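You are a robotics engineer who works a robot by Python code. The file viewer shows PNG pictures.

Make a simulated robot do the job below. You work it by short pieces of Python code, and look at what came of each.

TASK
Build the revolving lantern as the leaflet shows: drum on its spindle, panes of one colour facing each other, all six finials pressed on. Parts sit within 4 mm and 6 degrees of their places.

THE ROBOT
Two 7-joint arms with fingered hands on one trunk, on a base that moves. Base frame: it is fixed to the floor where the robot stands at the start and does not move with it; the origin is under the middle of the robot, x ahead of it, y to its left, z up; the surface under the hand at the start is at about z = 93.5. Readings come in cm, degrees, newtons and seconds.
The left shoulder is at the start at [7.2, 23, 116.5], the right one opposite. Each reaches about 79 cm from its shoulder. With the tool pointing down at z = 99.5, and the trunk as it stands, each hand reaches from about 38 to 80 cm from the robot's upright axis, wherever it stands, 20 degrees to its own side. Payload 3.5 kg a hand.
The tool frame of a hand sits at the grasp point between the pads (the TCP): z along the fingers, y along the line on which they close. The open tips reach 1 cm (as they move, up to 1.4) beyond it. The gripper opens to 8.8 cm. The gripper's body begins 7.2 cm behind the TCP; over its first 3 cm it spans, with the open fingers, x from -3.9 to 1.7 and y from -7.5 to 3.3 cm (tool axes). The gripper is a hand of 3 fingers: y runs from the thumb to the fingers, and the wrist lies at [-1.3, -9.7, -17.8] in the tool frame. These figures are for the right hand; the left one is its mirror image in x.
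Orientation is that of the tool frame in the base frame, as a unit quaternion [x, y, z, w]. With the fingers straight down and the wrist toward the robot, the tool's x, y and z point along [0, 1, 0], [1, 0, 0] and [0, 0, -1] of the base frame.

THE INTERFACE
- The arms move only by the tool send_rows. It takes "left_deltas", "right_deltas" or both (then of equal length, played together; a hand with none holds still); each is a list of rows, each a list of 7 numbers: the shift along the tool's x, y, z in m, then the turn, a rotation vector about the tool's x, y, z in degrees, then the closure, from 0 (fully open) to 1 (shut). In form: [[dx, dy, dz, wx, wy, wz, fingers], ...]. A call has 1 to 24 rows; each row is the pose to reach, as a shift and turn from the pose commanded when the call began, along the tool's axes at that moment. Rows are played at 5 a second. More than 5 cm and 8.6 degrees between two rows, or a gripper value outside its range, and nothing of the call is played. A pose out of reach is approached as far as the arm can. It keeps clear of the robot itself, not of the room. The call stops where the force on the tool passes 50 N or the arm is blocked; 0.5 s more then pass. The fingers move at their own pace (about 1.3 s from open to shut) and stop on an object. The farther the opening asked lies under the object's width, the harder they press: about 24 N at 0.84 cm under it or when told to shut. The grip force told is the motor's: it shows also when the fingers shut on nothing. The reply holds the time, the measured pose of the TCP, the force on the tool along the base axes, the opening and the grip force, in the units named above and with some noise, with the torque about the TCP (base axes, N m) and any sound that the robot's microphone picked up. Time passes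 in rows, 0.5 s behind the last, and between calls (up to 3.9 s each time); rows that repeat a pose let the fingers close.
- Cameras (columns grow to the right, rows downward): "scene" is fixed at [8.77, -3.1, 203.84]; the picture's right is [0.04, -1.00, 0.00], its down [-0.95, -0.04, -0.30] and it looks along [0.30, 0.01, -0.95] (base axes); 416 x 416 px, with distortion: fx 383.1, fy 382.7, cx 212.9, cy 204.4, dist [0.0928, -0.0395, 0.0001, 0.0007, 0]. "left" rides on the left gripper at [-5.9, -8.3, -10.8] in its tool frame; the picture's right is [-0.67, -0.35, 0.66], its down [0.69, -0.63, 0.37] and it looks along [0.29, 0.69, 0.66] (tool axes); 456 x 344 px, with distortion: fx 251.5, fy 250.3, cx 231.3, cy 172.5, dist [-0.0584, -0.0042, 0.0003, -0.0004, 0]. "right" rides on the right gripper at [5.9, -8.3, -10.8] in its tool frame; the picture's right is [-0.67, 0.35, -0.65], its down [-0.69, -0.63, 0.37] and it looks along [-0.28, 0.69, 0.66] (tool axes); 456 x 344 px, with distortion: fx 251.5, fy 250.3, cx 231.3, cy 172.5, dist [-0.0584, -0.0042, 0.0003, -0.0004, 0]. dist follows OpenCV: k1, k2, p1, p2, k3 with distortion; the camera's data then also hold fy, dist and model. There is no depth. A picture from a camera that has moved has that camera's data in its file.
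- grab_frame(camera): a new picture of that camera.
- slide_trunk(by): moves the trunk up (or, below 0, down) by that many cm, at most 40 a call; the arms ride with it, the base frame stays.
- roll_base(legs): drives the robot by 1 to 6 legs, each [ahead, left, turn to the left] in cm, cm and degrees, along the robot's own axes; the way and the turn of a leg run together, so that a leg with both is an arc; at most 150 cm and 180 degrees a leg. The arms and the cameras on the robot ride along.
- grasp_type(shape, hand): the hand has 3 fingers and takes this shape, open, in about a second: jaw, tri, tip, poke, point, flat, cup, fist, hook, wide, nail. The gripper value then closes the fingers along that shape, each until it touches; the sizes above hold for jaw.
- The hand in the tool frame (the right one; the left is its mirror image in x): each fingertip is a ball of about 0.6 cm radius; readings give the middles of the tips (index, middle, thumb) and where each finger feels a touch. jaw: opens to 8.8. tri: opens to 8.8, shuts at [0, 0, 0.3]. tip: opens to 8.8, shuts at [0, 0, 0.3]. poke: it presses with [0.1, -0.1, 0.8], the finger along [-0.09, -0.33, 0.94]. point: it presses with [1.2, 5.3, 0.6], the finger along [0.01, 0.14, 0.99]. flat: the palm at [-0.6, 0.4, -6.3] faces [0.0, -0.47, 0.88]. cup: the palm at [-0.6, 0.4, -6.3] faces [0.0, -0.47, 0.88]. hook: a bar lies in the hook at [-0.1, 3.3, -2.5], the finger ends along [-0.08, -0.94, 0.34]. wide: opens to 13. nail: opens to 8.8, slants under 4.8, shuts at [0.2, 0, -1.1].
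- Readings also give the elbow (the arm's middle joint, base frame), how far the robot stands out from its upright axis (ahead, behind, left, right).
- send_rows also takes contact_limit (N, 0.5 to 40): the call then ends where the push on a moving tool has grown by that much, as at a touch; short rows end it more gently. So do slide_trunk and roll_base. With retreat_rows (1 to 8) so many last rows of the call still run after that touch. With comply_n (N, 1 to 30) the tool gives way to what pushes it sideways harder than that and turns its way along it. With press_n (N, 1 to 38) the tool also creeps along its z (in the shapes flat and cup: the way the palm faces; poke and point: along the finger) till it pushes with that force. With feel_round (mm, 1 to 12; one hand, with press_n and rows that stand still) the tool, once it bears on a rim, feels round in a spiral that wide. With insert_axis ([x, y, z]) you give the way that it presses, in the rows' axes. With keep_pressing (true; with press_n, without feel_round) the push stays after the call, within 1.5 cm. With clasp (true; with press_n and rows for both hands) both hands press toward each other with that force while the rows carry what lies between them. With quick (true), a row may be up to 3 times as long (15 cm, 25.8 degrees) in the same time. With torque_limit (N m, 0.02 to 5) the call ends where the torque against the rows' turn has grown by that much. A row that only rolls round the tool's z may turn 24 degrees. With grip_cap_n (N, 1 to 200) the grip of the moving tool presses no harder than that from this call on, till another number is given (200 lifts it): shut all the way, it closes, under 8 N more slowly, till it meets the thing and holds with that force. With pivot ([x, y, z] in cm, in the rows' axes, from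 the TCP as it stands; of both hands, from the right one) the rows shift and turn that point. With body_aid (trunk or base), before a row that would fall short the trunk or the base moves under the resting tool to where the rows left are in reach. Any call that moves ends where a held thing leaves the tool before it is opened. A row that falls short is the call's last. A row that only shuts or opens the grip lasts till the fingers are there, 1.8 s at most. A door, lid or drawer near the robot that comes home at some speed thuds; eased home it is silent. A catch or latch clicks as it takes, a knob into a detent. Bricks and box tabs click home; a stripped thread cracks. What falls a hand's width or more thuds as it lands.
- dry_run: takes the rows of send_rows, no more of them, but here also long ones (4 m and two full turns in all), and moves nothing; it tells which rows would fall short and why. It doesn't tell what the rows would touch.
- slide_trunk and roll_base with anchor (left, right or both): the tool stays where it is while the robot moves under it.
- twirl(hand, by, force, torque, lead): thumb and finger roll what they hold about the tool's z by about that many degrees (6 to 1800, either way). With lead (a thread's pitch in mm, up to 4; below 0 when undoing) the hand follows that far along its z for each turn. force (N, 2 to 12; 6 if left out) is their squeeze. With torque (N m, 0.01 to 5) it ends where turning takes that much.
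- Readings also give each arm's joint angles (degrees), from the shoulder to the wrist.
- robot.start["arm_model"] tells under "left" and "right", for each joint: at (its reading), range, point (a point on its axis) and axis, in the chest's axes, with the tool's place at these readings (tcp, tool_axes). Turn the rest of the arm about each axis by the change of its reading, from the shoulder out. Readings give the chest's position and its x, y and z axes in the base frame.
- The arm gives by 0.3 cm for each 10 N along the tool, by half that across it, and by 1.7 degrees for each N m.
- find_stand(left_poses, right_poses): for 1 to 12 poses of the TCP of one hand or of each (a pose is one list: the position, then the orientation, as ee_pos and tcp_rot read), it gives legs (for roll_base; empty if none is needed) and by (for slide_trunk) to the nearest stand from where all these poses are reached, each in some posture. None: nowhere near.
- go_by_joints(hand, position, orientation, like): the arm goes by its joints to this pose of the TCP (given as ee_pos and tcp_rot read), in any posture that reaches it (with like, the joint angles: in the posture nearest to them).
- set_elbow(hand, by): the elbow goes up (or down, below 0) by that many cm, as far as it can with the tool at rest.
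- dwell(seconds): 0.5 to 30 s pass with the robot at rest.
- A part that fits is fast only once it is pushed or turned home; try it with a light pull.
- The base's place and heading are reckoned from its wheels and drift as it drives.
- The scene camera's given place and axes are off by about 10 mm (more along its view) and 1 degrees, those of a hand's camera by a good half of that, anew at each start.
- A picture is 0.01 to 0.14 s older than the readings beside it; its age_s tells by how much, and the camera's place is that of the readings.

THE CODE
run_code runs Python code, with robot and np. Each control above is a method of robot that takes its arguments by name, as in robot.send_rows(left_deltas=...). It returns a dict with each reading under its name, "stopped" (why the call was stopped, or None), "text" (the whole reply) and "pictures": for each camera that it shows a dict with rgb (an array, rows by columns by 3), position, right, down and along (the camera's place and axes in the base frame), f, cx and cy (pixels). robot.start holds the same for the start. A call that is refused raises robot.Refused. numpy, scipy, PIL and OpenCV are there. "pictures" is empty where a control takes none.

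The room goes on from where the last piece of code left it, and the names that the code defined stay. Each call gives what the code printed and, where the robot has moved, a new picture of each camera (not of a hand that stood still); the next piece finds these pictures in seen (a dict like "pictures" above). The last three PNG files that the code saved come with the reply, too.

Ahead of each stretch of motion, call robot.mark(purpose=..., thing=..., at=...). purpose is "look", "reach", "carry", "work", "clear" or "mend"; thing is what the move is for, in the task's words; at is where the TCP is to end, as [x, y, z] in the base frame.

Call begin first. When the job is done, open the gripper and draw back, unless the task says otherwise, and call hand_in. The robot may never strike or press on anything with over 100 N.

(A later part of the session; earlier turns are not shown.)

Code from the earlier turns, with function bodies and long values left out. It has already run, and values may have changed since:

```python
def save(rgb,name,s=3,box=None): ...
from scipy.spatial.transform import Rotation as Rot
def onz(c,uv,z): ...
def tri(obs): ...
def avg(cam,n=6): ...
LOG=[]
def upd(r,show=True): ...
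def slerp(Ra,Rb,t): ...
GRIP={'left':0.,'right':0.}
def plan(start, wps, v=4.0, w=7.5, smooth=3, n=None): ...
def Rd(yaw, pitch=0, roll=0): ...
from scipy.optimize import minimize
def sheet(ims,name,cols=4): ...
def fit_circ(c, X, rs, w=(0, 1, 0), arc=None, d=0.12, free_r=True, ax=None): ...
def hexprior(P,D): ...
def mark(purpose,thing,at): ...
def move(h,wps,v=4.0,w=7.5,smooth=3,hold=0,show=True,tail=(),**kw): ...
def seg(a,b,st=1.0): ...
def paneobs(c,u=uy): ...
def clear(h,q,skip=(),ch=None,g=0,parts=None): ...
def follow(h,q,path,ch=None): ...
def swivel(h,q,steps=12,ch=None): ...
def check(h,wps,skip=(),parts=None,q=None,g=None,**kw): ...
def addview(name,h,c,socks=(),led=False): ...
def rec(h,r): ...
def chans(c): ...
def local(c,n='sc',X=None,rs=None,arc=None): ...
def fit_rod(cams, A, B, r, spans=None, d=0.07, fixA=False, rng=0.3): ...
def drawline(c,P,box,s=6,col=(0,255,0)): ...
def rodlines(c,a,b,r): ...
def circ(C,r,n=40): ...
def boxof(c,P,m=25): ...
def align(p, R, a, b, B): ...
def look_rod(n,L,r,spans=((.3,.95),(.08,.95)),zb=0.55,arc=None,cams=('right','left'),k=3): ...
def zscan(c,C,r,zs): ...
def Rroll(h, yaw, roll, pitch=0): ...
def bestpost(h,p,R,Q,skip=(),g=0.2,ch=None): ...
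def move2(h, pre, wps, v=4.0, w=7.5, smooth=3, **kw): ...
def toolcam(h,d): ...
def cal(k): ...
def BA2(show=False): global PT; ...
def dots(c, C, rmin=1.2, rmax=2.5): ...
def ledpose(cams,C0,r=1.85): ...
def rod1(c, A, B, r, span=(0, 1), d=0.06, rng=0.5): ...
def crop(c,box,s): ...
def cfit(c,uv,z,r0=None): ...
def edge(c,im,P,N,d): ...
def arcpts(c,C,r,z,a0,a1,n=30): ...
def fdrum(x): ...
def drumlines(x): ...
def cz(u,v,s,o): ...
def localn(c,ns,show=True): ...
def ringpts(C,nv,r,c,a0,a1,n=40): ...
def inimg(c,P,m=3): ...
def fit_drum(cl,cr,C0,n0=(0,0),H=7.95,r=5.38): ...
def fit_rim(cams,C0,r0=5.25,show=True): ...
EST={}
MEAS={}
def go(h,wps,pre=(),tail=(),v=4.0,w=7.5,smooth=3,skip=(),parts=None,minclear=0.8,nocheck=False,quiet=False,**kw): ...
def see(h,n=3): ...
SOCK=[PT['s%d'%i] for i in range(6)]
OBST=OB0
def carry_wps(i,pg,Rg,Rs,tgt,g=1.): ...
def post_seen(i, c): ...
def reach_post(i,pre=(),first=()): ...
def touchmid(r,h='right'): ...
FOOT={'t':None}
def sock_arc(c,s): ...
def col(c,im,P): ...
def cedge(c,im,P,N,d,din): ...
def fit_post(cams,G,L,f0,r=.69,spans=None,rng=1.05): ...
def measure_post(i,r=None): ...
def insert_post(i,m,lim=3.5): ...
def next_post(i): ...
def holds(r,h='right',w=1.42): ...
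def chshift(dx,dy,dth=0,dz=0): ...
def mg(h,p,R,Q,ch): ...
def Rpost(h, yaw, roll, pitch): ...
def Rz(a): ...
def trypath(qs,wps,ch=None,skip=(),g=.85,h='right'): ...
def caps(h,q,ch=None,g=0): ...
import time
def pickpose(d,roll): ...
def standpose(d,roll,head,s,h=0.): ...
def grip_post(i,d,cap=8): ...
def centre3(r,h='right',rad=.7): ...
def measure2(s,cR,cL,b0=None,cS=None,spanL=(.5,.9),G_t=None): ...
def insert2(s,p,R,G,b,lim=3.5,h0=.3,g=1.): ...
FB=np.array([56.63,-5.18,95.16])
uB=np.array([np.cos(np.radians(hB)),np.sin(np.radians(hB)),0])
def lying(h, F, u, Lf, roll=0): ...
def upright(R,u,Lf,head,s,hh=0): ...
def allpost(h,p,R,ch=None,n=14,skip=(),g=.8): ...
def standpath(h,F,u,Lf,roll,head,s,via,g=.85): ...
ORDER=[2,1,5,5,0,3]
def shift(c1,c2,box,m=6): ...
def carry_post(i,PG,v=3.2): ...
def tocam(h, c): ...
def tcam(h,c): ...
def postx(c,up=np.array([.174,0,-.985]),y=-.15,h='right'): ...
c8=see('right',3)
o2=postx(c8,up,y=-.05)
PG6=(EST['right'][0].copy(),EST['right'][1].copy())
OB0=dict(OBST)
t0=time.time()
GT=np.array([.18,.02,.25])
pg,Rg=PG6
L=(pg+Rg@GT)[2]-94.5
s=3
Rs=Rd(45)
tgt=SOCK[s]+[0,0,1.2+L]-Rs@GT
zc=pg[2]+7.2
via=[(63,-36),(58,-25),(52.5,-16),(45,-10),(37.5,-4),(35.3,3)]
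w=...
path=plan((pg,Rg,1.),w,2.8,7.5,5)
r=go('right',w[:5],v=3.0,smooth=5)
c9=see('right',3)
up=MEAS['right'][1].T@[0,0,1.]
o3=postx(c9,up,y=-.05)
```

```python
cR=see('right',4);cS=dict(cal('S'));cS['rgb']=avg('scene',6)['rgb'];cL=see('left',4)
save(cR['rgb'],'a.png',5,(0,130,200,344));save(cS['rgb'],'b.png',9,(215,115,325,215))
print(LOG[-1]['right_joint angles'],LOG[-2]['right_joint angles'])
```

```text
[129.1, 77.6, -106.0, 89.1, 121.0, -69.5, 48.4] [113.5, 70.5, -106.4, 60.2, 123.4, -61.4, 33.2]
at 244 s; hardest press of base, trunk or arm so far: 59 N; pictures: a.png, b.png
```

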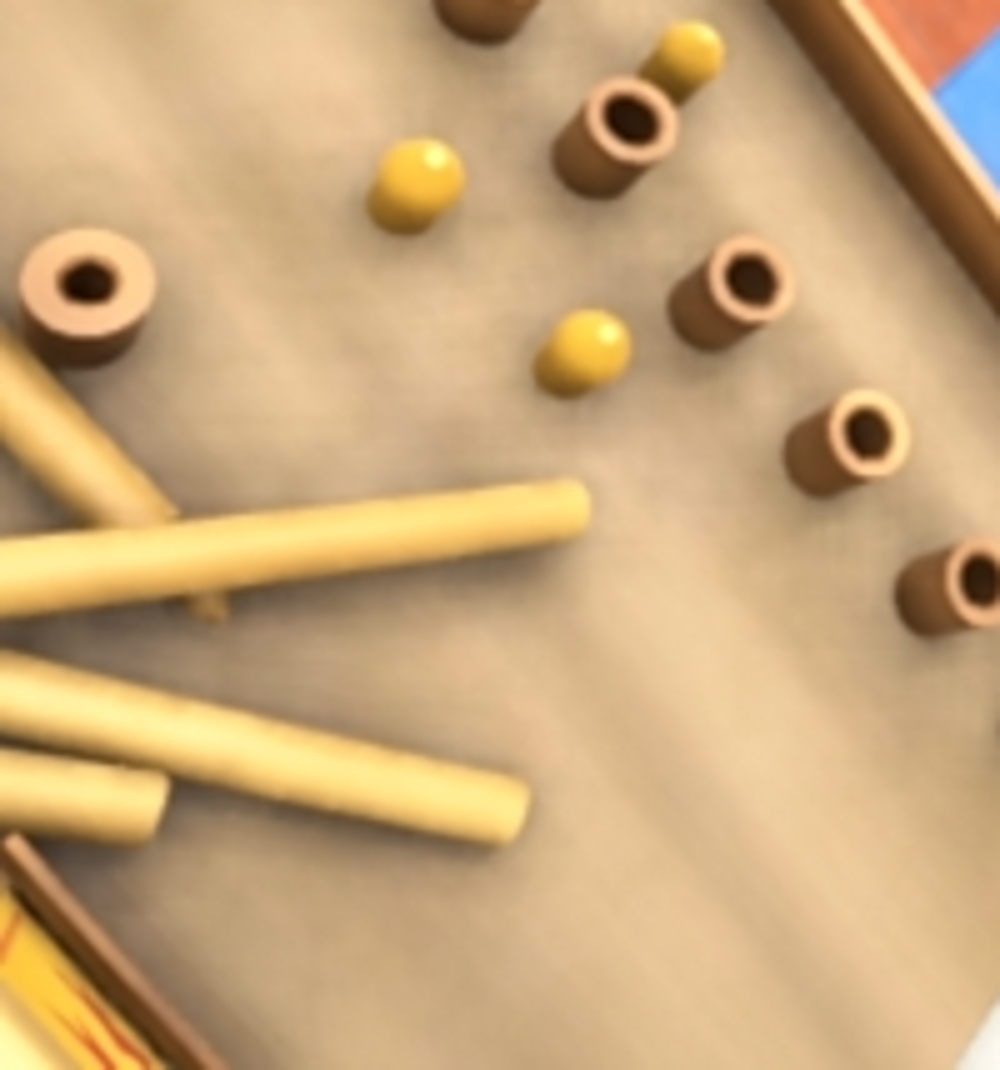

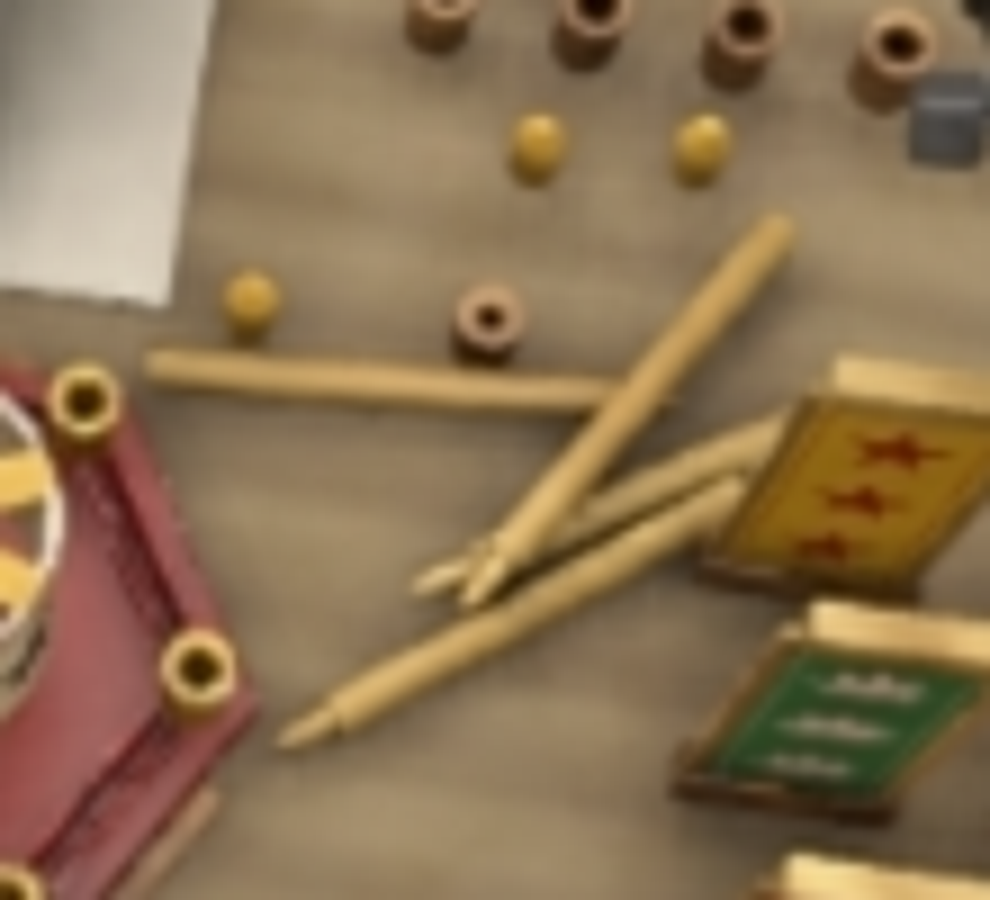

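```python
cS2,eS=localn(cS,['s0','s5'])
def fit_lying(cams,F,T,spans,free_z=False,r=.69,d=(.07,.2),ends=None):
    # F foot, T tip; sideways (and height) shifts of both ends by the edges of the shaft
    F=np.array(F,float);T=np.array(T,float);u=(T-F)/np.linalg.norm(T-F);m=np.cross([0,0,1.],u);m/=np.linalg.norm(m);ims=[chans(c) for c in cams]
    def ab(x): return F+m*x[0]+[0,0,x[2] if free_z else 0],T+m*x[1]+[0,0,x[3] if free_z else 0]
    def f(x):
        a,b=ab(x);s=0
        for c,im,sp,dd in zip(cams,ims,spans,d):
            P=a+(b-a)*np.linspace(*sp,30)[:,None];n=np.cross(b-a,P[15]-c['position']);n/=np.linalg.norm(n)
            for sg in (-1,1): s+=cedge(c,im,P+n*sg*r,n*sg,dd,.3).mean()
        return -s
    k=4 if free_z else 2;g=np.arange(-.45,.46,.15)
    x0=np.array(min(([a,b,0,0][:k] for a in g for b in g),key=lambda x:f(np.r_[x,0,0])))
    s=minimize(lambda x:f(np.r_[x,0,0]),x0,method='Nelder-Mead',options=dict(initial_simplex=np.r_[[x0],x0+np.eye(k)*0.08],xatol=3e-3,fatol=1e-3))
    return (*ab(np.r_[s.x,0,0]),-s.fun)
zs=lambda x,y:(215+x/9-.5,115+y/9-.5);zr=lambda x,y:(x/5-.5,130+y/5-.5)
Df,e_=tri([(cR,zr(578,508)),(cS2,zs(778,228))]);print('D foot',Df,e_)
print('D tip',onz(cS2,zs(468,606),96.4),'C tip',onz(cS2,zs(415,588),95.15),'C foot',onz(cR,zr(518,812),95.15),'A tip',onz(cS2,zs(278,744),95.15),'A foot',onz(cR,zr(160,805),95.15),'B foot',onz(cS2,zs(148,367),95.15),'B tip',onz(cR,zr(225,618),95.15))
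print('hs',onz(cR,zr(88,282),96.95),onz(cS2,zs(490,318),96.95),'f2',onz(cR,zr(592,348),96.9))
```

```text
shifts [[-0.05, 0.02], [-0.04, 0.03]]
D foot [ 62.42 -26.41  94.9 ] [array([-0. ,  0.2]), array([-0., -0.])]
D tip [[ 47.51 -15.88  96.4 ]] C tip [[ 48.52 -14.26  95.15]] C foot [[ 56.74 -30.3   95.15]] A tip [[42.8  -9.86 95.15]] A foot [[ 52.59 -24.99  95.15]] B foot [[56.06 -5.01 95.15]] B tip [[ 55.64 -23.07  95.15]]
hs [[ 57.76 -16.37  96.95]] [[ 57.62 -16.37  96.95]] f2 [[ 64.57 -23.64  96.9 ]]
at 244 s; hardest press of base, trunk or arm so far: 59 N; pictures: none, as the robot has not moved
```

```python
cR2=dict(cR);cR2['position']=cR['position']-[.1,0,0]
D_=fit_lying([cR2,cS2],[62.35,-26.35,95.15],[47.4,-15.9,97.2],[(.03,.6),(.03,.85)],free_z=True);print('D',D_,np.linalg.norm(D_[1]-D_[0]))
A_=fit_lying([cR2,cS2],[52.59,-24.99,95.15],[42.8,-9.86,95.15],[(.02,.15),(.03,.85)]);print('A',A_)
C_=fit_lying([cR2,cS2],[56.7,-30.3,95.15],[48.5,-14.26,95.15],[(.02,.55),(.3,.65)]);print('C',C_)
B_=fit_lying([cR2,cS2],[56.06,-5.01,95.15],[55.6,-23.07,95.15],[(.6,.85),(.03,.8)]);print('B',B_)
def postlines(c,F,T):
    u=(T-F)/np.linalg.norm(T-F);return rodlines(c,F,F+u*15.75,.69)+rodlines(c,F+u*15.75,F+u*17.4,.4)
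for c,box,s_,nm in ((cR2,(0,170,160,320),6,'a.png'),(cS2,(225,125,315,210),10,'b.png')):
    drawline(c,sum([postlines(c,x[0],x[1]) for x in (A_,B_,C_,D_)],[]),box,s_).save(nm)
```

```text
D (array([ 62.33, -26.38,  94.84]), array([ 47.53, -15.72,  96.39]), np.float64(23.460720908135944)) 18.307566039907893
A (array([ 52.44, -25.09,  95.15]), array([42.84, -9.84, 95.15]), np.float64(26.616104213875776))
C (array([ 56.75, -30.27,  95.15]), array([ 47.92, -14.56,  95.15]), np.float64(23.193641613076522))
B (array([56.24, -5.01, 95.15]), array([ 55.5 , -23.07,  95.15]), np.float64(20.924615403760328))
at 244 s; hardest press of base, trunk or arm so far: 59 N; pictures: a.png, b.png
```

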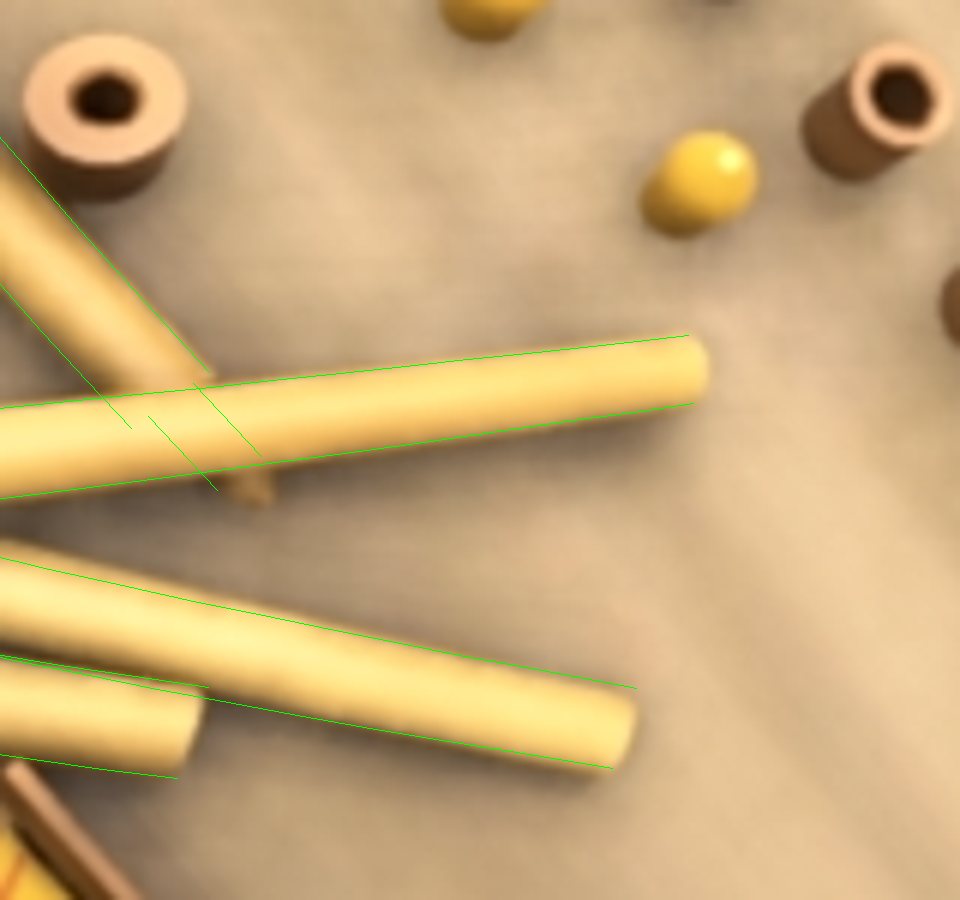

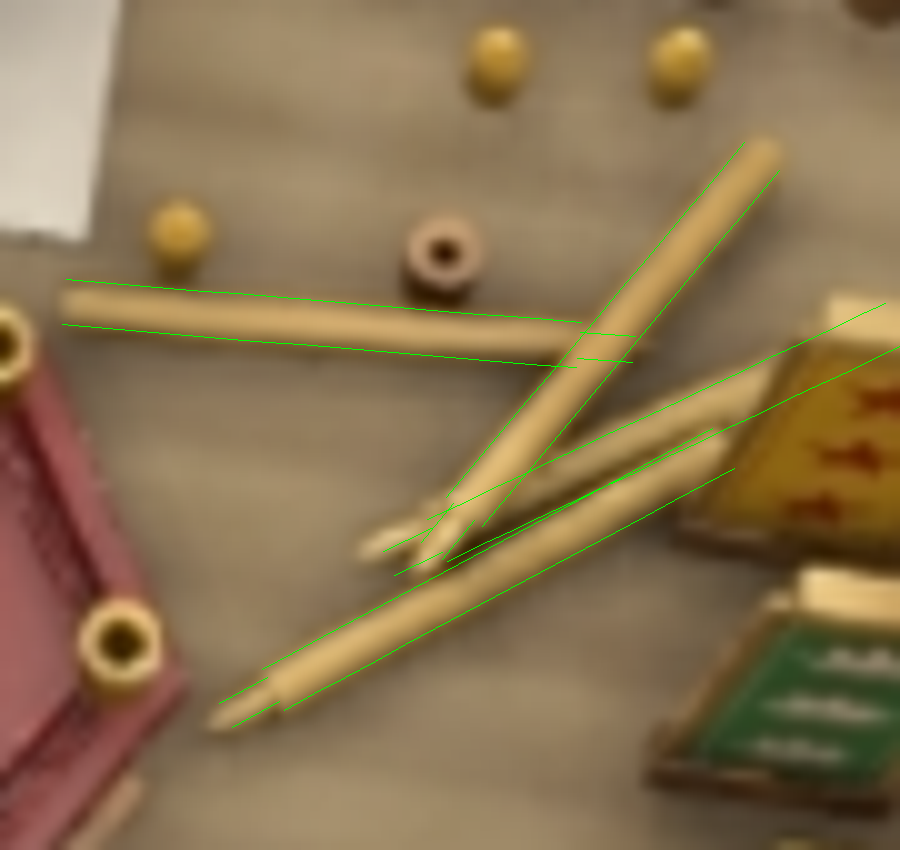

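```python
FA=np.array([52.55,-25.0,95.15]);TA=np.array([42.84,-9.84,95.15]);uA=(TA-FA)/np.linalg.norm(TA-FA);FA=TA-18.05*uA
GN=np.array([.05,-.15,.3])
def pickw(F,u,Lf,lean,up=0.):
    p,R=lying('right',F,u,Lf,lean);return p+[0,0,up],R
def raisew(F,u,Lf,R0,piv,g=1.,G0=None,drift=np.zeros(3)):
    G0=F+Lf*u if G0 is None else G0;ax=np.cross(u,[0,0,1.]);w=[]
    for th in list(np.linspace(0,piv,3)[1:])+list(np.linspace(piv,90,7)[1:]):
        R=Rot.from_rotvec(ax*np.radians(max(0,th-piv))).as_matrix()@R0;t=np.radians(th)
        G=np.r_[G0[:2],94.45+.68*np.cos(t)+Lf*np.sin(t)]+drift*th/90;w.append((G-R@GN,R,g))
    return w
LfA=13.0;p0,R0=pickw(FA,uA,LfA,30);print(p0,np.degrees(np.arctan2(uA[1],uA[0])))
p,R=MEAS['right']
app=[(np.array([52,-17,113.]),slerp(R,R0,.55),.5),(p0+[-.5,.8,7],R0,.6),(p0+[0,0,2.0],R0,.64,1.5)]
q,_,_=check('right',app,g=0.);q1,_,_=check('right',[(p0,R0,.66)],q=q,g=.64,skip=('base',))
w=raisew(FA,uA,LfA,R0,27);q2,_,_=check('right',w,q=q1,g=.85,skip=('base',))
Re=w[-1][1]
for s,via,dy in ((3,[(38,-7),(35,0)],10),(4,[(39,-7)],5),(0,[(50,-9)],-10),(5,[],0)):
    Rs=Rz(dy)@Re if Rz(dy).shape==(3,3) else None
    zc=SOCK[s][2]+LfA+1.3;ww=[(w[-1][0]*[1,1,0]+[0,0,zc],Re,1)]+[(np.r_[xy,zc],slerp(Re,Rs,.5),1) for xy in via]+[(SOCK[s]+[0,0,LfA+1]-Rs@GN,Rs,1),(SOCK[s]+[0,0,LfA-2.85]-Rs@GN,Rs,1)]
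    print(s,end=' ');check('right',ww,q=q2,g=.85,skip=('s%d'%s,))
```

```text
[ 45.63 -13.92  95.43] 122.639615474907
check right rows 13 ikerr 0.02 margin 8 dq 7 clear (np.float64(1.5), 'thumb2', 'Y1') q [ 125.   57. -116.  135.   69.  -80.   99.] elbow [ 31. -36. 130.]
check right rows 3 ikerr 0.01 margin 9 dq 1 clear (np.float64(0.4), 'fore2', 'R1') q [ 122.   55. -117.  135.   66.  -81.  102.] elbow [ 32. -35. 129.]
check right rows 12 ikerr 0.00 margin 9 dq 11 clear (np.float64(1.1), 'body', 'G1') q [113.  86. -99. 115. 145. -42.  22.] elbow [ 22. -48. 126.]
3 check right rows 12 ikerr 0.00 margin 15 dq 7 clear (np.float64(1.7), 'body', 'Y1') q [ 132.   51. -104.  118.  119.  -20.   59.] elbow [ 31. -32. 134.]
4 check right rows 9 ikerr 0.00 margin 12 dq 7 clear (np.float64(1.7), 'body', 'Y1') q [ 131.   72. -107.  132.  118.  -24.   58.] elbow [ 26. -41. 133.]
0 check right rows 8 ikerr 0.00 margin 17 dq 7 clear (np.float64(1.7), 'body', 'Y1') q [ 123.   62. -107.  101.  132.  -30.   46.] elbow [ 30. -38. 130.]
5 check right rows 7 ikerr 0.02 margin 16 dq 5 clear (np.float64(1.6), 'body', 'Y1') q [ 121.   77. -102.  119.  135.  -34.   38.] elbow [ 25. -44. 129.]
at 244 s; hardest press of base, trunk or arm so far: 59 N; pictures: none, as the robot has not moved
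```

```python
LfA=13.6;p0,R0=pickw(FA,uA,LfA,34)
app=[(np.array([56,-19,116.5]),slerp(R,R0,.35),.4),(np.array([48,-12.5,110.]),slerp(R,R0,.8),.55),(p0+[-.5,.8,6],R0,.62),(p0+[0,0,2.0],R0,.64,1.5)]
q,_,_=check('right',app,g=0.);q1,_,_=check('right',[(p0,R0,.66)],q=q,g=.64,skip=('base',))
mark('mend','post',p0)
r=upd(robot.grasp_type(shape='tip',hand='right'));GRIP['right']=0.
r=go('right',app);print(r['right_joint angles'],r['right_elbow'])
check('right',[(p0,R0,.66)],skip=('base',))
```

```text
check right rows 13 ikerr 0.02 margin 8 dq 7 clear (np.float64(1.8), 'fing', 's5') q [ 127.   52. -119.  135.   70.  -84.  104.] elbow [ 32. -33. 131.]
check right rows 3 ikerr 0.01 margin 9 dq 1 clear (np.float64(0.6), 'fing', 's5') q [ 124.   50. -120.  135.   67.  -85.  107.] elbow [ 33. -33. 130.]
plan 13 rows, clear (np.float64(1.8), 'fing', 's5') margin 8 dq 7
 t 249.4 stop: - | at [ 45.37 -13.34  97.42] err [ 0.08  0.06 -0.  ] F [0.2, 0.1, 0.4] open 3.29 gf 0.0 touch None
[125.6, 53.5, -116.2, 136.0, 71.5, -85.6, 102.8] [31.67, -33.98, 130.99]
check right rows 3 ikerr 0.01 margin 8 dq 1 clear (np.float64(0.6), 'fing', 's5') q [ 122.   52. -117.  135.   67.  -86.  105.] elbow [ 33. -33. 129.]
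at 249 s; hardest press of base, trunk or arm so far: 59 N; pictures: scene, right
```

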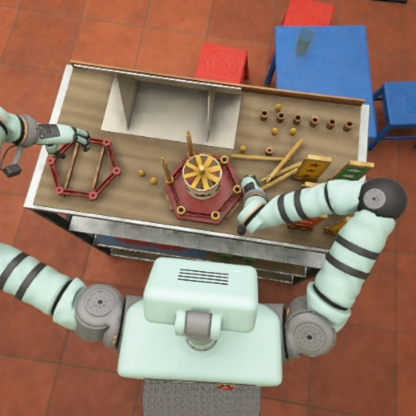

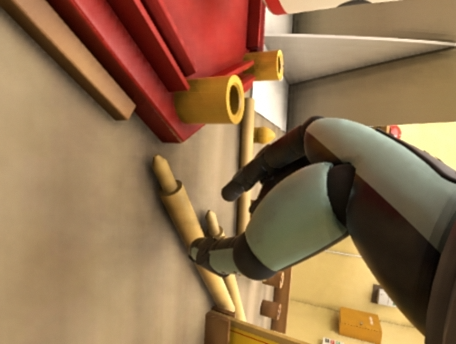

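```python
c=see('right',4);p,R=MEAS['right']
drawline(c,postlines(c,FA,TA)+[circ(SOCK[5],1.18)]+postlines(c,np.array([56.75,-30.27,95.15]),np.array([48.5,-14.26,95.15]))+postlines(c,np.array([62.4,-26.4,95.15]),np.array([47.5,-15.8,97.])),(130,60,280,330),5).save('a.png')
n,x,s_=rod1(c,FA+uA*15.5,FA+uA*12.5,.69,rng=.5);print(n,x,s_)
n2,x2,s2=rod1(c,FA+uA*17.2,FA+uA*15.9,.4,rng=.5);print(x2,s2)
```

```text
[0.61 0.39 0.7 ] [-0.11 -0.1 ] 10.77716388174397
[-0.09 -0.14] 12.501820357715722
at 249 s; hardest press of base, trunk or arm so far: 59 N; pictures: a.png
```

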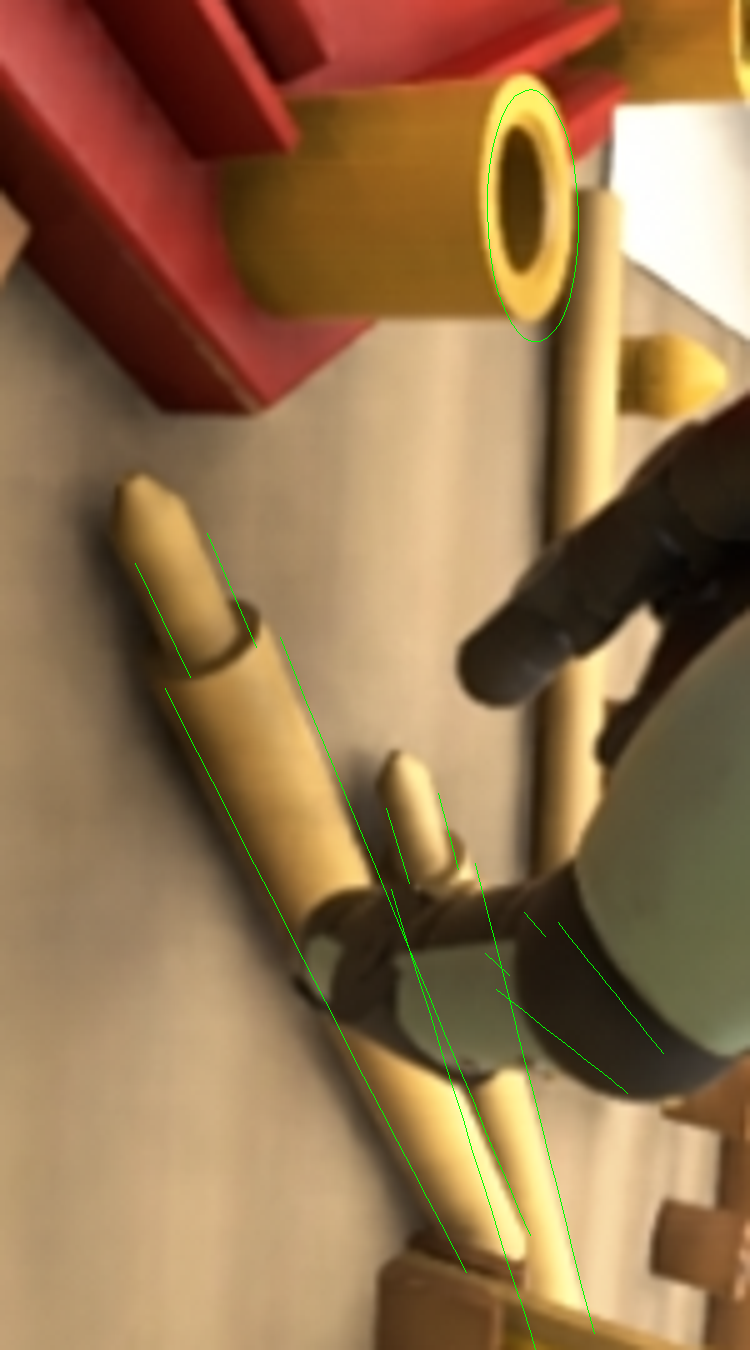

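```python
r=go('right',[(p0+[0,0,.7],R0,.68,.5),(p0-[0,0,.5],R0,.68,.15)],smooth=1,nocheck=True,contact_limit=1.5)
print(r['right_fingertips'],r['right_elbow'])
```

```text
t 252.0 stop: stopped in row 10 (right hand): the force on the tool changed by as much as | at [ 45.17 -13.43  95.32] err [-0.13 -0.03  0.4 ] F [0.1, 0.4, 0.9] open 2.98 gf 0.0 touch [None, None, [0.24, -2.4, 0.91]]
[[0.05, 2.0, 0.25], [-0.77, -0.34, -3.95], [-0.01, -2.1, 0.15]] [32.69, -33.26, 129.24]
at 252 s; hardest press of base, trunk or arm so far: 59 N; pictures: scene, right
```

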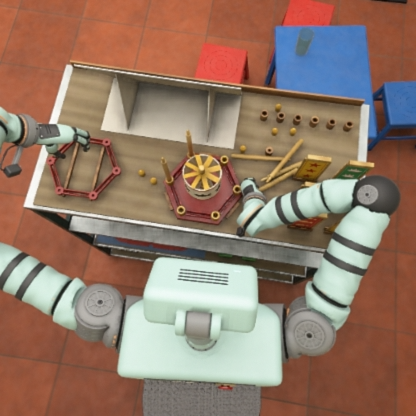

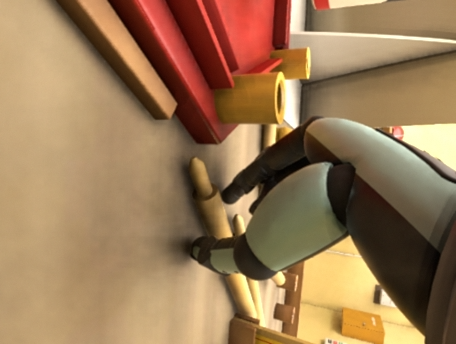

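```python
p,R=EST['right'];PT0=p.copy()
r=go('right',[(p+[0,0,.22],R,.72)],smooth=1,tail=(.78,.88,1.,1.,1.),nocheck=True,grip_cap_n=3.5)
print(r['right_fingertips'],r.get('right_mean force'))
ca=see('right',3)
def acr(c,gam,G=np.array([.05,-.15,.3]),h='right',span=(-5,2.),r=.69,sgn=1,rng=.5):
    # rod through the pinch at gam degrees from tool x toward -z; gives outward offset and angle error
    t=tcam(h,c);g=np.radians(gam);a=np.array([sgn*np.cos(g),0,-np.sin(g)]);m=np.array([sgn*np.sin(g),0,np.cos(g)]);im=chans(t)
    S=np.linspace(*span,40)[:,None]
    def f(x):
        P=G+a*S+m*(x[0]+x[1]*S);n=np.cross(a,G-t['position']);n/=np.linalg.norm(n)
        return -sum(cedge(t,im,P+n*sg*r,n*sg,.06,.3).mean() for sg in (-1,1))
    x0=np.array(min(([e,k] for e in np.arange(-rng,rng+.01,.07) for k in np.radians(np.arange(-8,8.1,1.))),key=f))
    s=minimize(f,x0,method='Nelder-Mead',options=dict(initial_simplex=np.r_[[x0],x0+np.diag([.04,.01])],xatol=1e-3,fatol=1e-3));x=s.x
    A=G+a*span[1]+m*(x[0]+x[1]*span[1]);B=G+a*span[0]+m*(x[0]+x[1]*span[0])
    return round(x[0],3),round(gam-np.degrees(x[1]),1),round(-s.fun,1),drawline(t,rodlines(t,A,B,r),(160,140,280,320),5)
oa=acr(ca,34,span=(-7,2.));print(oa[:3]);oa[3].save('a.png')
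```

```text
t 254.2 stop: - | at [ 45.38 -13.47  95.62] err [ 0.24 -0.01  0.07] F [-0.1, 0.1, 1.8] open 1.28 gf 3.1 touch [[0.16, 0.61, 0.4], None, [0.12, -0.66, 0.41]]
[[0.08, 1.14, 0.23], [-0.68, -0.29, -4.38], [0.06, -1.19, 0.25]] [-0.07, 0.47, 0.59]
(np.float64(0.101), np.float64(34.5), np.float64(8.4))
at 254 s; hardest press of base, trunk or arm so far: 59 N; pictures: scene, right, a.png
```

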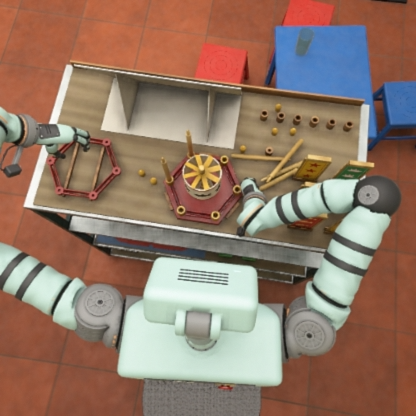

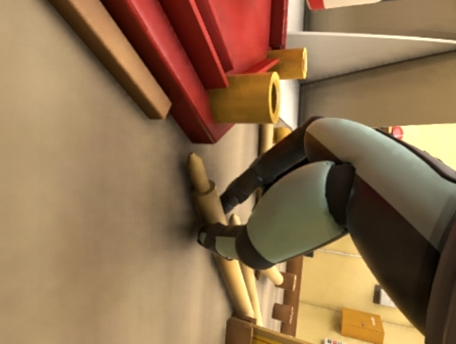

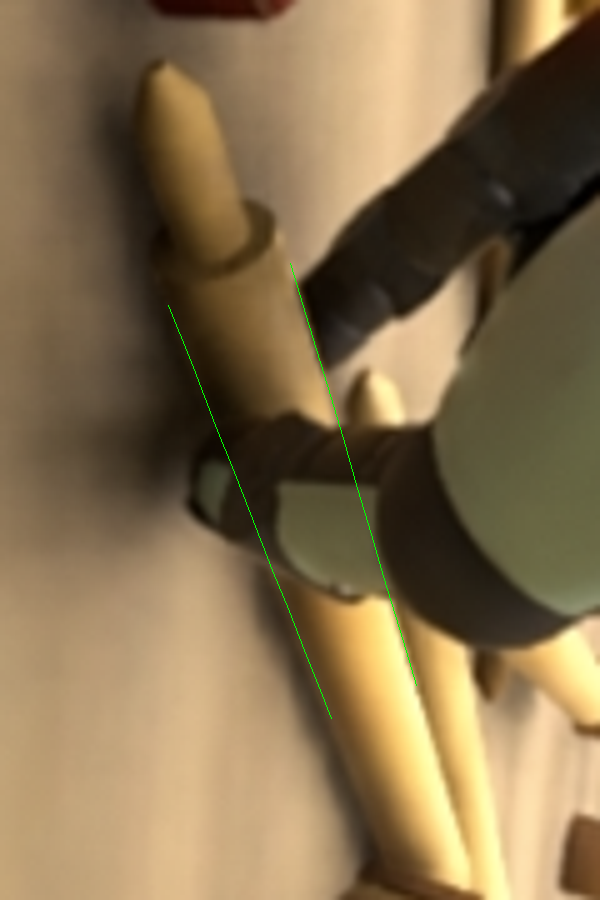

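```python
p,R=EST['right']
r=go('right',[(p-[0,0,.33],R,1.,.11)],smooth=1,tail=(1.,1.),nocheck=True)
print(r['right_fingertips'],r.get('right_mean force'))
cb=see('right',3);ob=acr(cb,34,span=(-7,2.));print(ob[:3],'thumb',shift(ca,cb,(199,228,240,250)),'shoulder',shift(ca,cb,(188,176,218,200)));sheet([oa[3],ob[3]],'a.png')
```

```text
t 255.4 stop: - | at [ 45.21 -13.39  95.25] err [-0.02  0.07  0.01] F [0.2, -0.4, 4.2] open 1.11 gf 3.1 touch [[0.23, 0.82, 0.57], None, [-0.01, -0.68, 0.32]]
[[0.08, 1.14, 0.23], [-0.68, -0.37, -4.49], [0.06, -1.19, 0.25]] [0.41, -0.12, 2.97]
(np.float64(-0.069), np.float64(34.2), np.float64(8.7)) thumb (array([ 0.12, -0.25]), 0.95) shoulder (array([3.12, 0.75]), 0.98)
at 255 s; hardest press of base, trunk or arm so far: 59 N; pictures: scene, a.png
```

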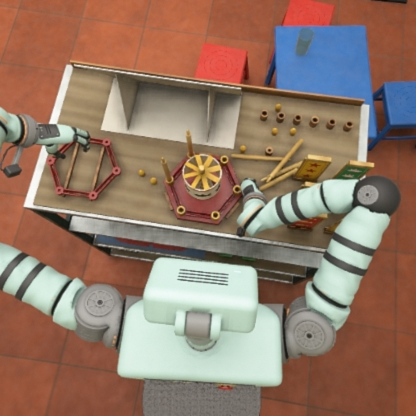

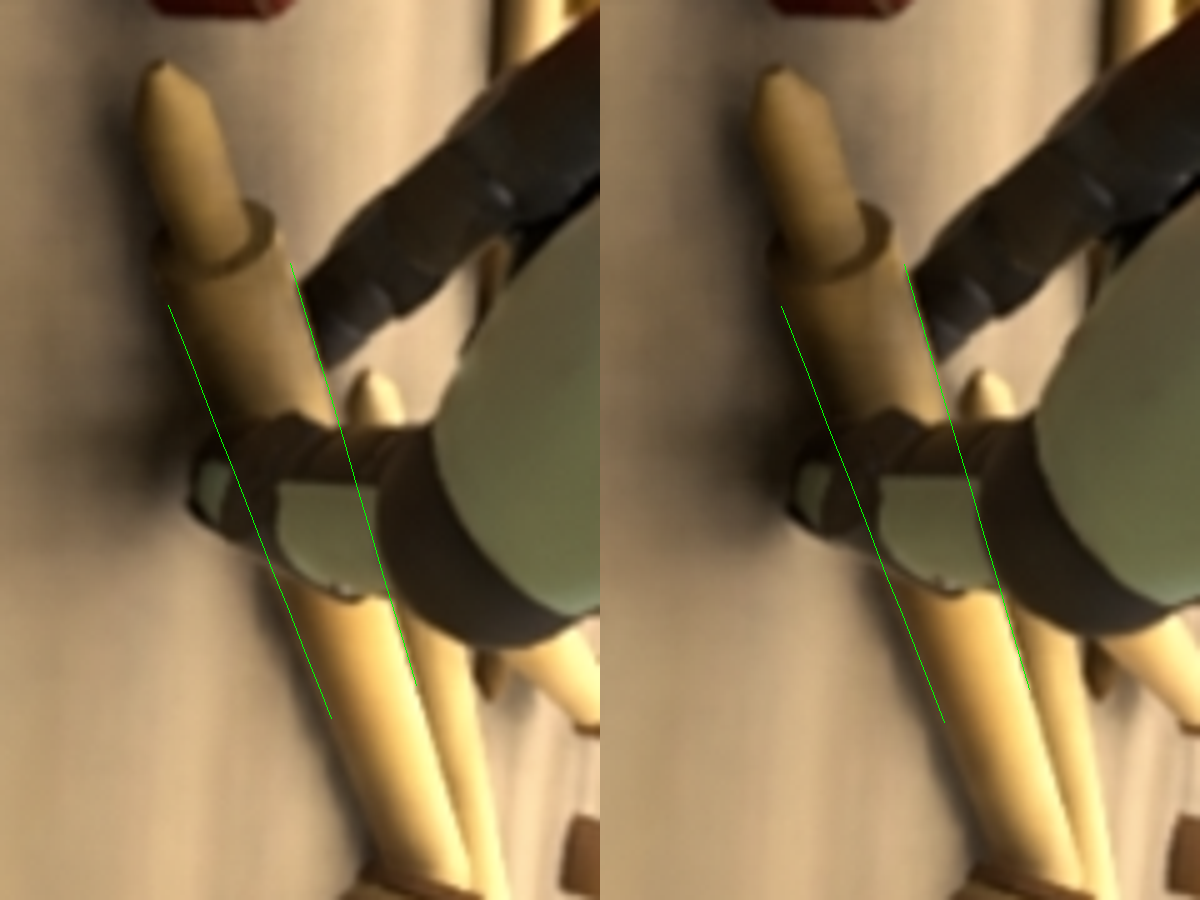

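```python
p,R=EST['right'];RA=R.copy();GA=p+R@GN;GA[2]=95.15;zoffA=(p+R@GN)[2]+.09-95.15;print('height offset',zoffA)
mark('mend','post',SOCK[3]+[0,0,10.7])
r=go('right',[(p+[0,0,.5],R,1.,.25),(p+[0,0,3.1]+uA*.2,R,1.,.55)],pre=(1.,1.,1.),smooth=2,nocheck=True,grip_cap_n=10)
print(r['right_fingertips'])
cc=see('right',3);oc=acr(cc,34+12.5,span=(-7,2.));print(oc[:3],'thumb',shift(cb,cc,(199,228,240,250)));sheet([ob[3],oc[3]],'a.png')
```

```text
height offset -0.09320235381950681
 t 257.9 stop: - | at [ 45.26 -13.29  98.25] err [ 0.14 -0.02 -0.1 ] F [-0.3, -0.6, 0.4] open 0.92 gf 4.8 touch [[0.08, 0.68, 0.38], None, [0.15, -0.74, 0.32]]
[[0.0, 1.06, 0.32], [-0.78, -0.17, -4.73], [0.14, -1.27, 0.35]]
(np.float64(0.026), np.float64(46.7), np.float64(9.6)) thumb (array([-0.75, -1.  ]), 0.73)
at 258 s; hardest press of base, trunk or arm so far: 59 N; pictures: scene, right, a.png
```

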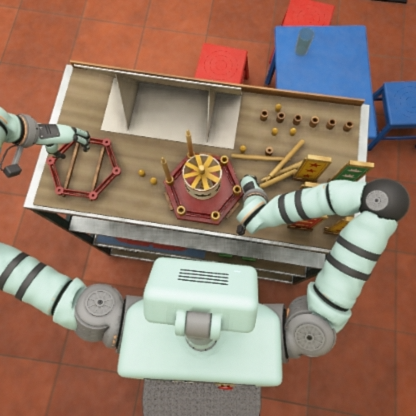

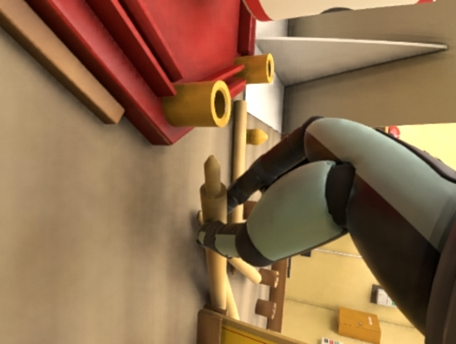

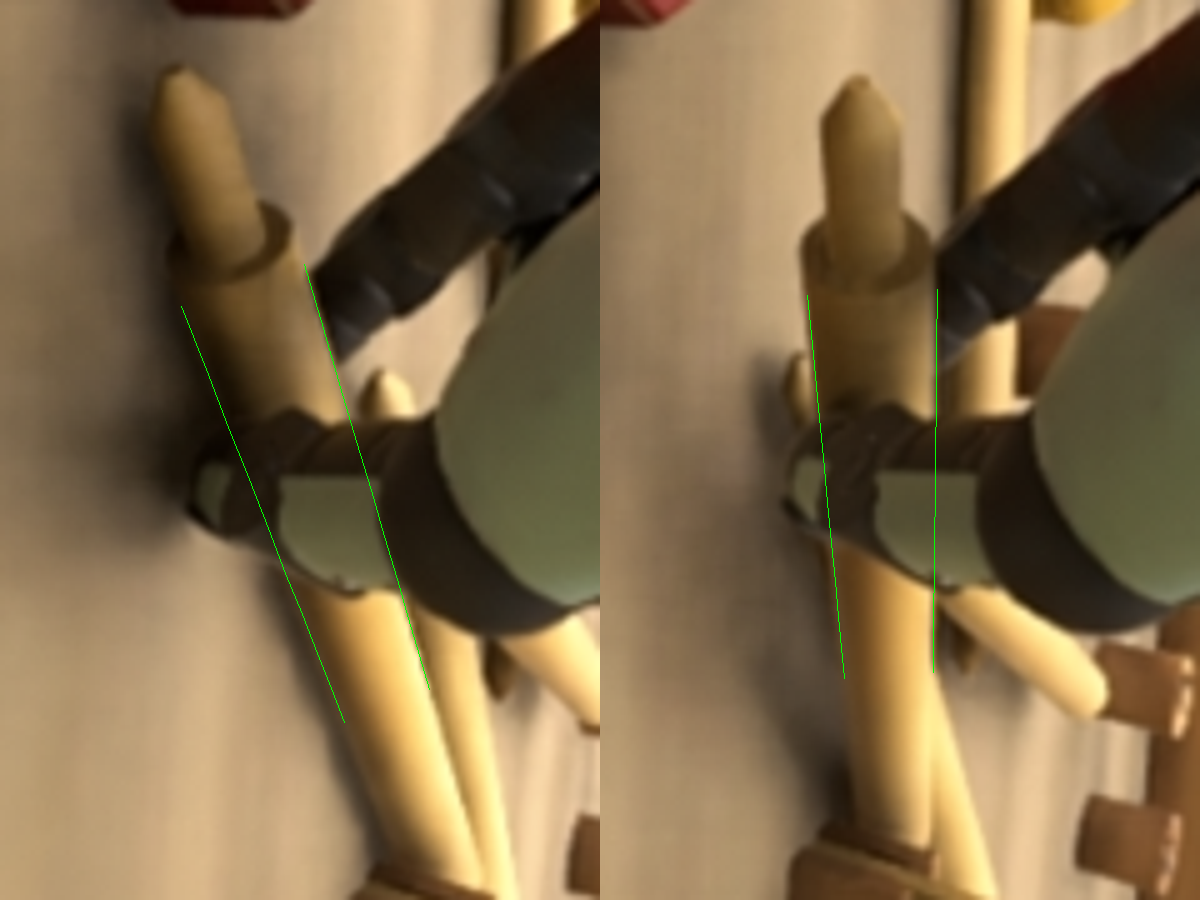

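```python
def rpose(G0,u,Lf,R0,th,piv,drift,zo=0.):
    ax=np.cross(u,[0,0,1.]);R=Rot.from_rotvec(ax*np.radians(max(0,th-piv))).as_matrix()@R0;t=np.radians(th)
    G=np.r_[G0[:2],94.45+.68*np.cos(t)+Lf*np.sin(t)+zo]+drift*th/90;return G-R@GN,R,1.
drA=uA*2.0
r=go('right',[rpose(GA,uA,LfA,RA,24,24,drA,-.09)+(.55,)],smooth=2,skip=('base',),minclear=.5)
print(r['right_fingertips'])
cd=see('right',3);od=acr(cd,34+24,span=(-7,2.));print(od[:3],'thumb',shift(cc,cd,(199,228,240,250)));sheet([oc[3],od[3]],'a.png')
```

```text
plan 6 rows, clear (np.float64(2.3), 'fing', 's5') margin 8 dq 1
 t 259.5 stop: - | at [ 44.88 -13.03 100.93] err [-0.05 -0.04  0.14] F [0.2, -0.6, 0.0] open 0.75 gf 6.6 touch [[0.04, 0.59, 0.35], None, [0.06, -0.65, 0.36]]
[[0.0, 1.06, 0.32], [-0.7, -0.16, -4.93], [0.11, -1.1, 0.32]]
(np.float64(0.231), np.float64(59.2), np.float64(8.9)) thumb (array([ 0.62, -1.25]), 0.93)
at 259 s; hardest press of base, trunk or arm so far: 59 N; pictures: scene, right, a.png
```

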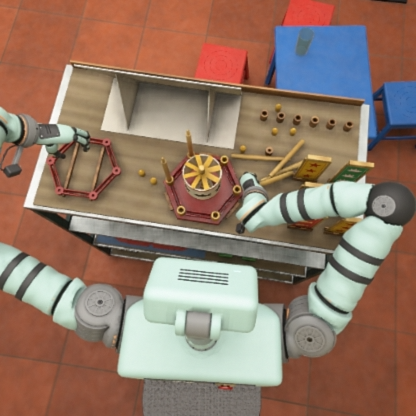

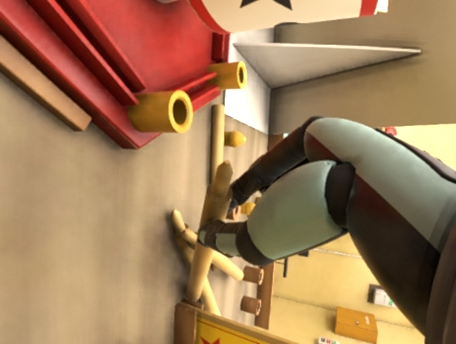

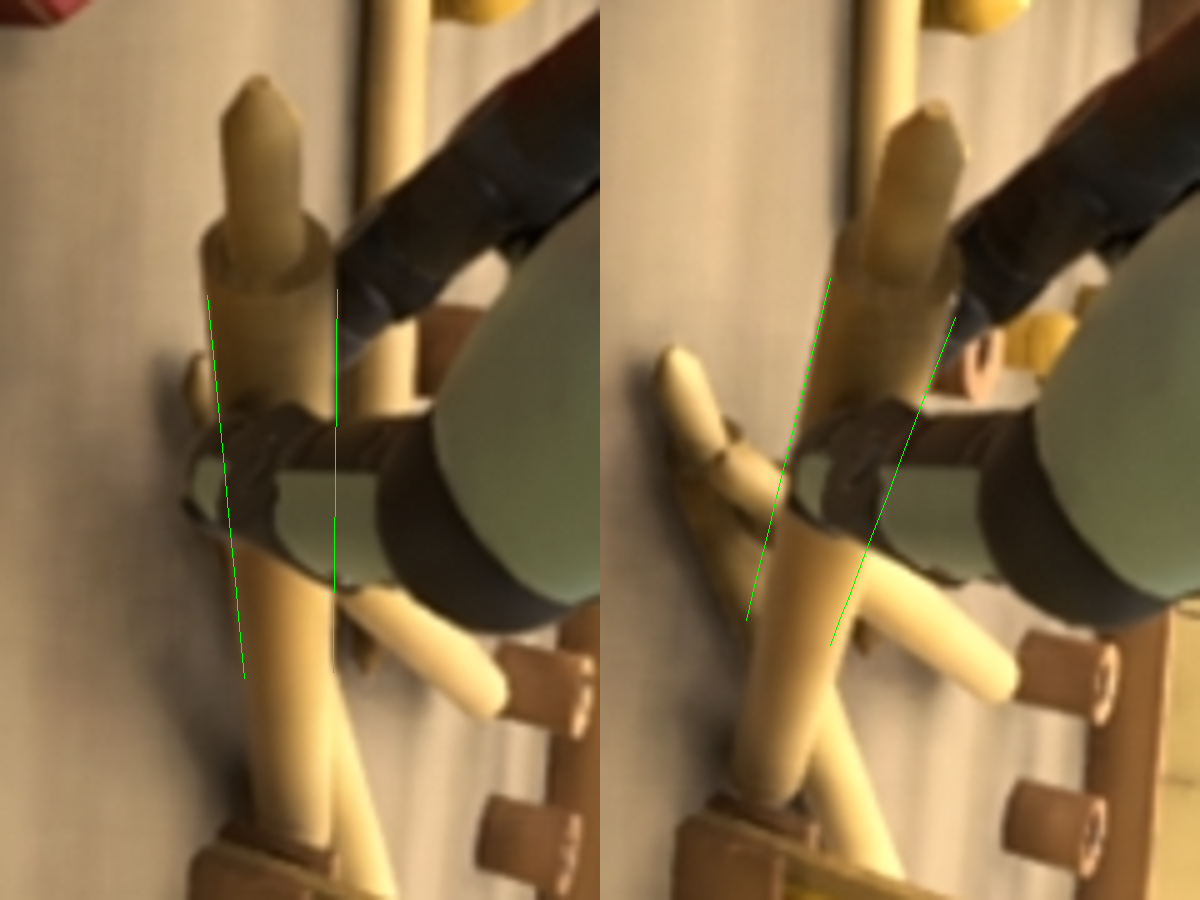

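```python
def acr(c,gam,Lh=2.15,G=np.array([.05,-.1,.3]),h='right',segs=None,sgn=1,rng=.45,box=(160,140,280,330),da=6):
    t=tcam(h,c);g=np.radians(gam);a=np.array([sgn*np.cos(g),0,-np.sin(g)]);m=np.array([sgn*np.sin(g),0,np.cos(g)]);im=chans(t)
    segs=segs or [(-12,-4.5,.69),(1.,Lh-.1,.69),(Lh+.7,Lh+1.5,.4)];n=np.cross(a,G-t['position']);n/=np.linalg.norm(n)
    S=np.concatenate([np.linspace(s0,s1,14) for s0,s1,_ in segs])[:,None];Rr=np.concatenate([np.full(14,x[2]) for x in segs])[:,None]
    def f(x):
        P=G+a*S+m*(x[0]+x[1]*S);return -sum(cedge(t,im,P+n*sg*Rr,n*sg,.05,.3).mean() for sg in (-1,1))
    x0=np.array(min(([e,k] for e in np.arange(-rng,rng+.01,.06) for k in np.radians(np.arange(-da,da+.1,.6))),key=f))
    s=minimize(f,x0,method='Nelder-Mead',options=dict(initial_simplex=np.r_[[x0],x0+np.diag([.04,.01])],xatol=1e-3,fatol=1e-3));x=s.x
    P=lambda s_:G+a*s_+m*(x[0]+x[1]*s_)
    return round(x[0],3),round(gam-np.degrees(x[1]),1),round(-s.fun,1),drawline(t,sum([rodlines(t,P(s0),P(s1),r_) for s0,s1,r_ in segs],[]),box,4)
O=[acr(c_,g_) for c_,g_ in ((ca,34),(cb,34),(cc,46.5),(cd,58))];print([o[:3] for o in O]);sheet([o[3] for o in O],'a.png')
```

```text
[(np.float64(0.144), np.float64(34.5), np.float64(9.6)), (np.float64(-0.051), np.float64(34.3), np.float64(9.5)), (np.float64(-0.011), np.float64(44.5), np.float64(11.5)), (np.float64(0.305), np.float64(61.7), np.float64(8.3))]
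at 259 s; hardest press of base, trunk or arm so far: 59 N; pictures: a.png
```

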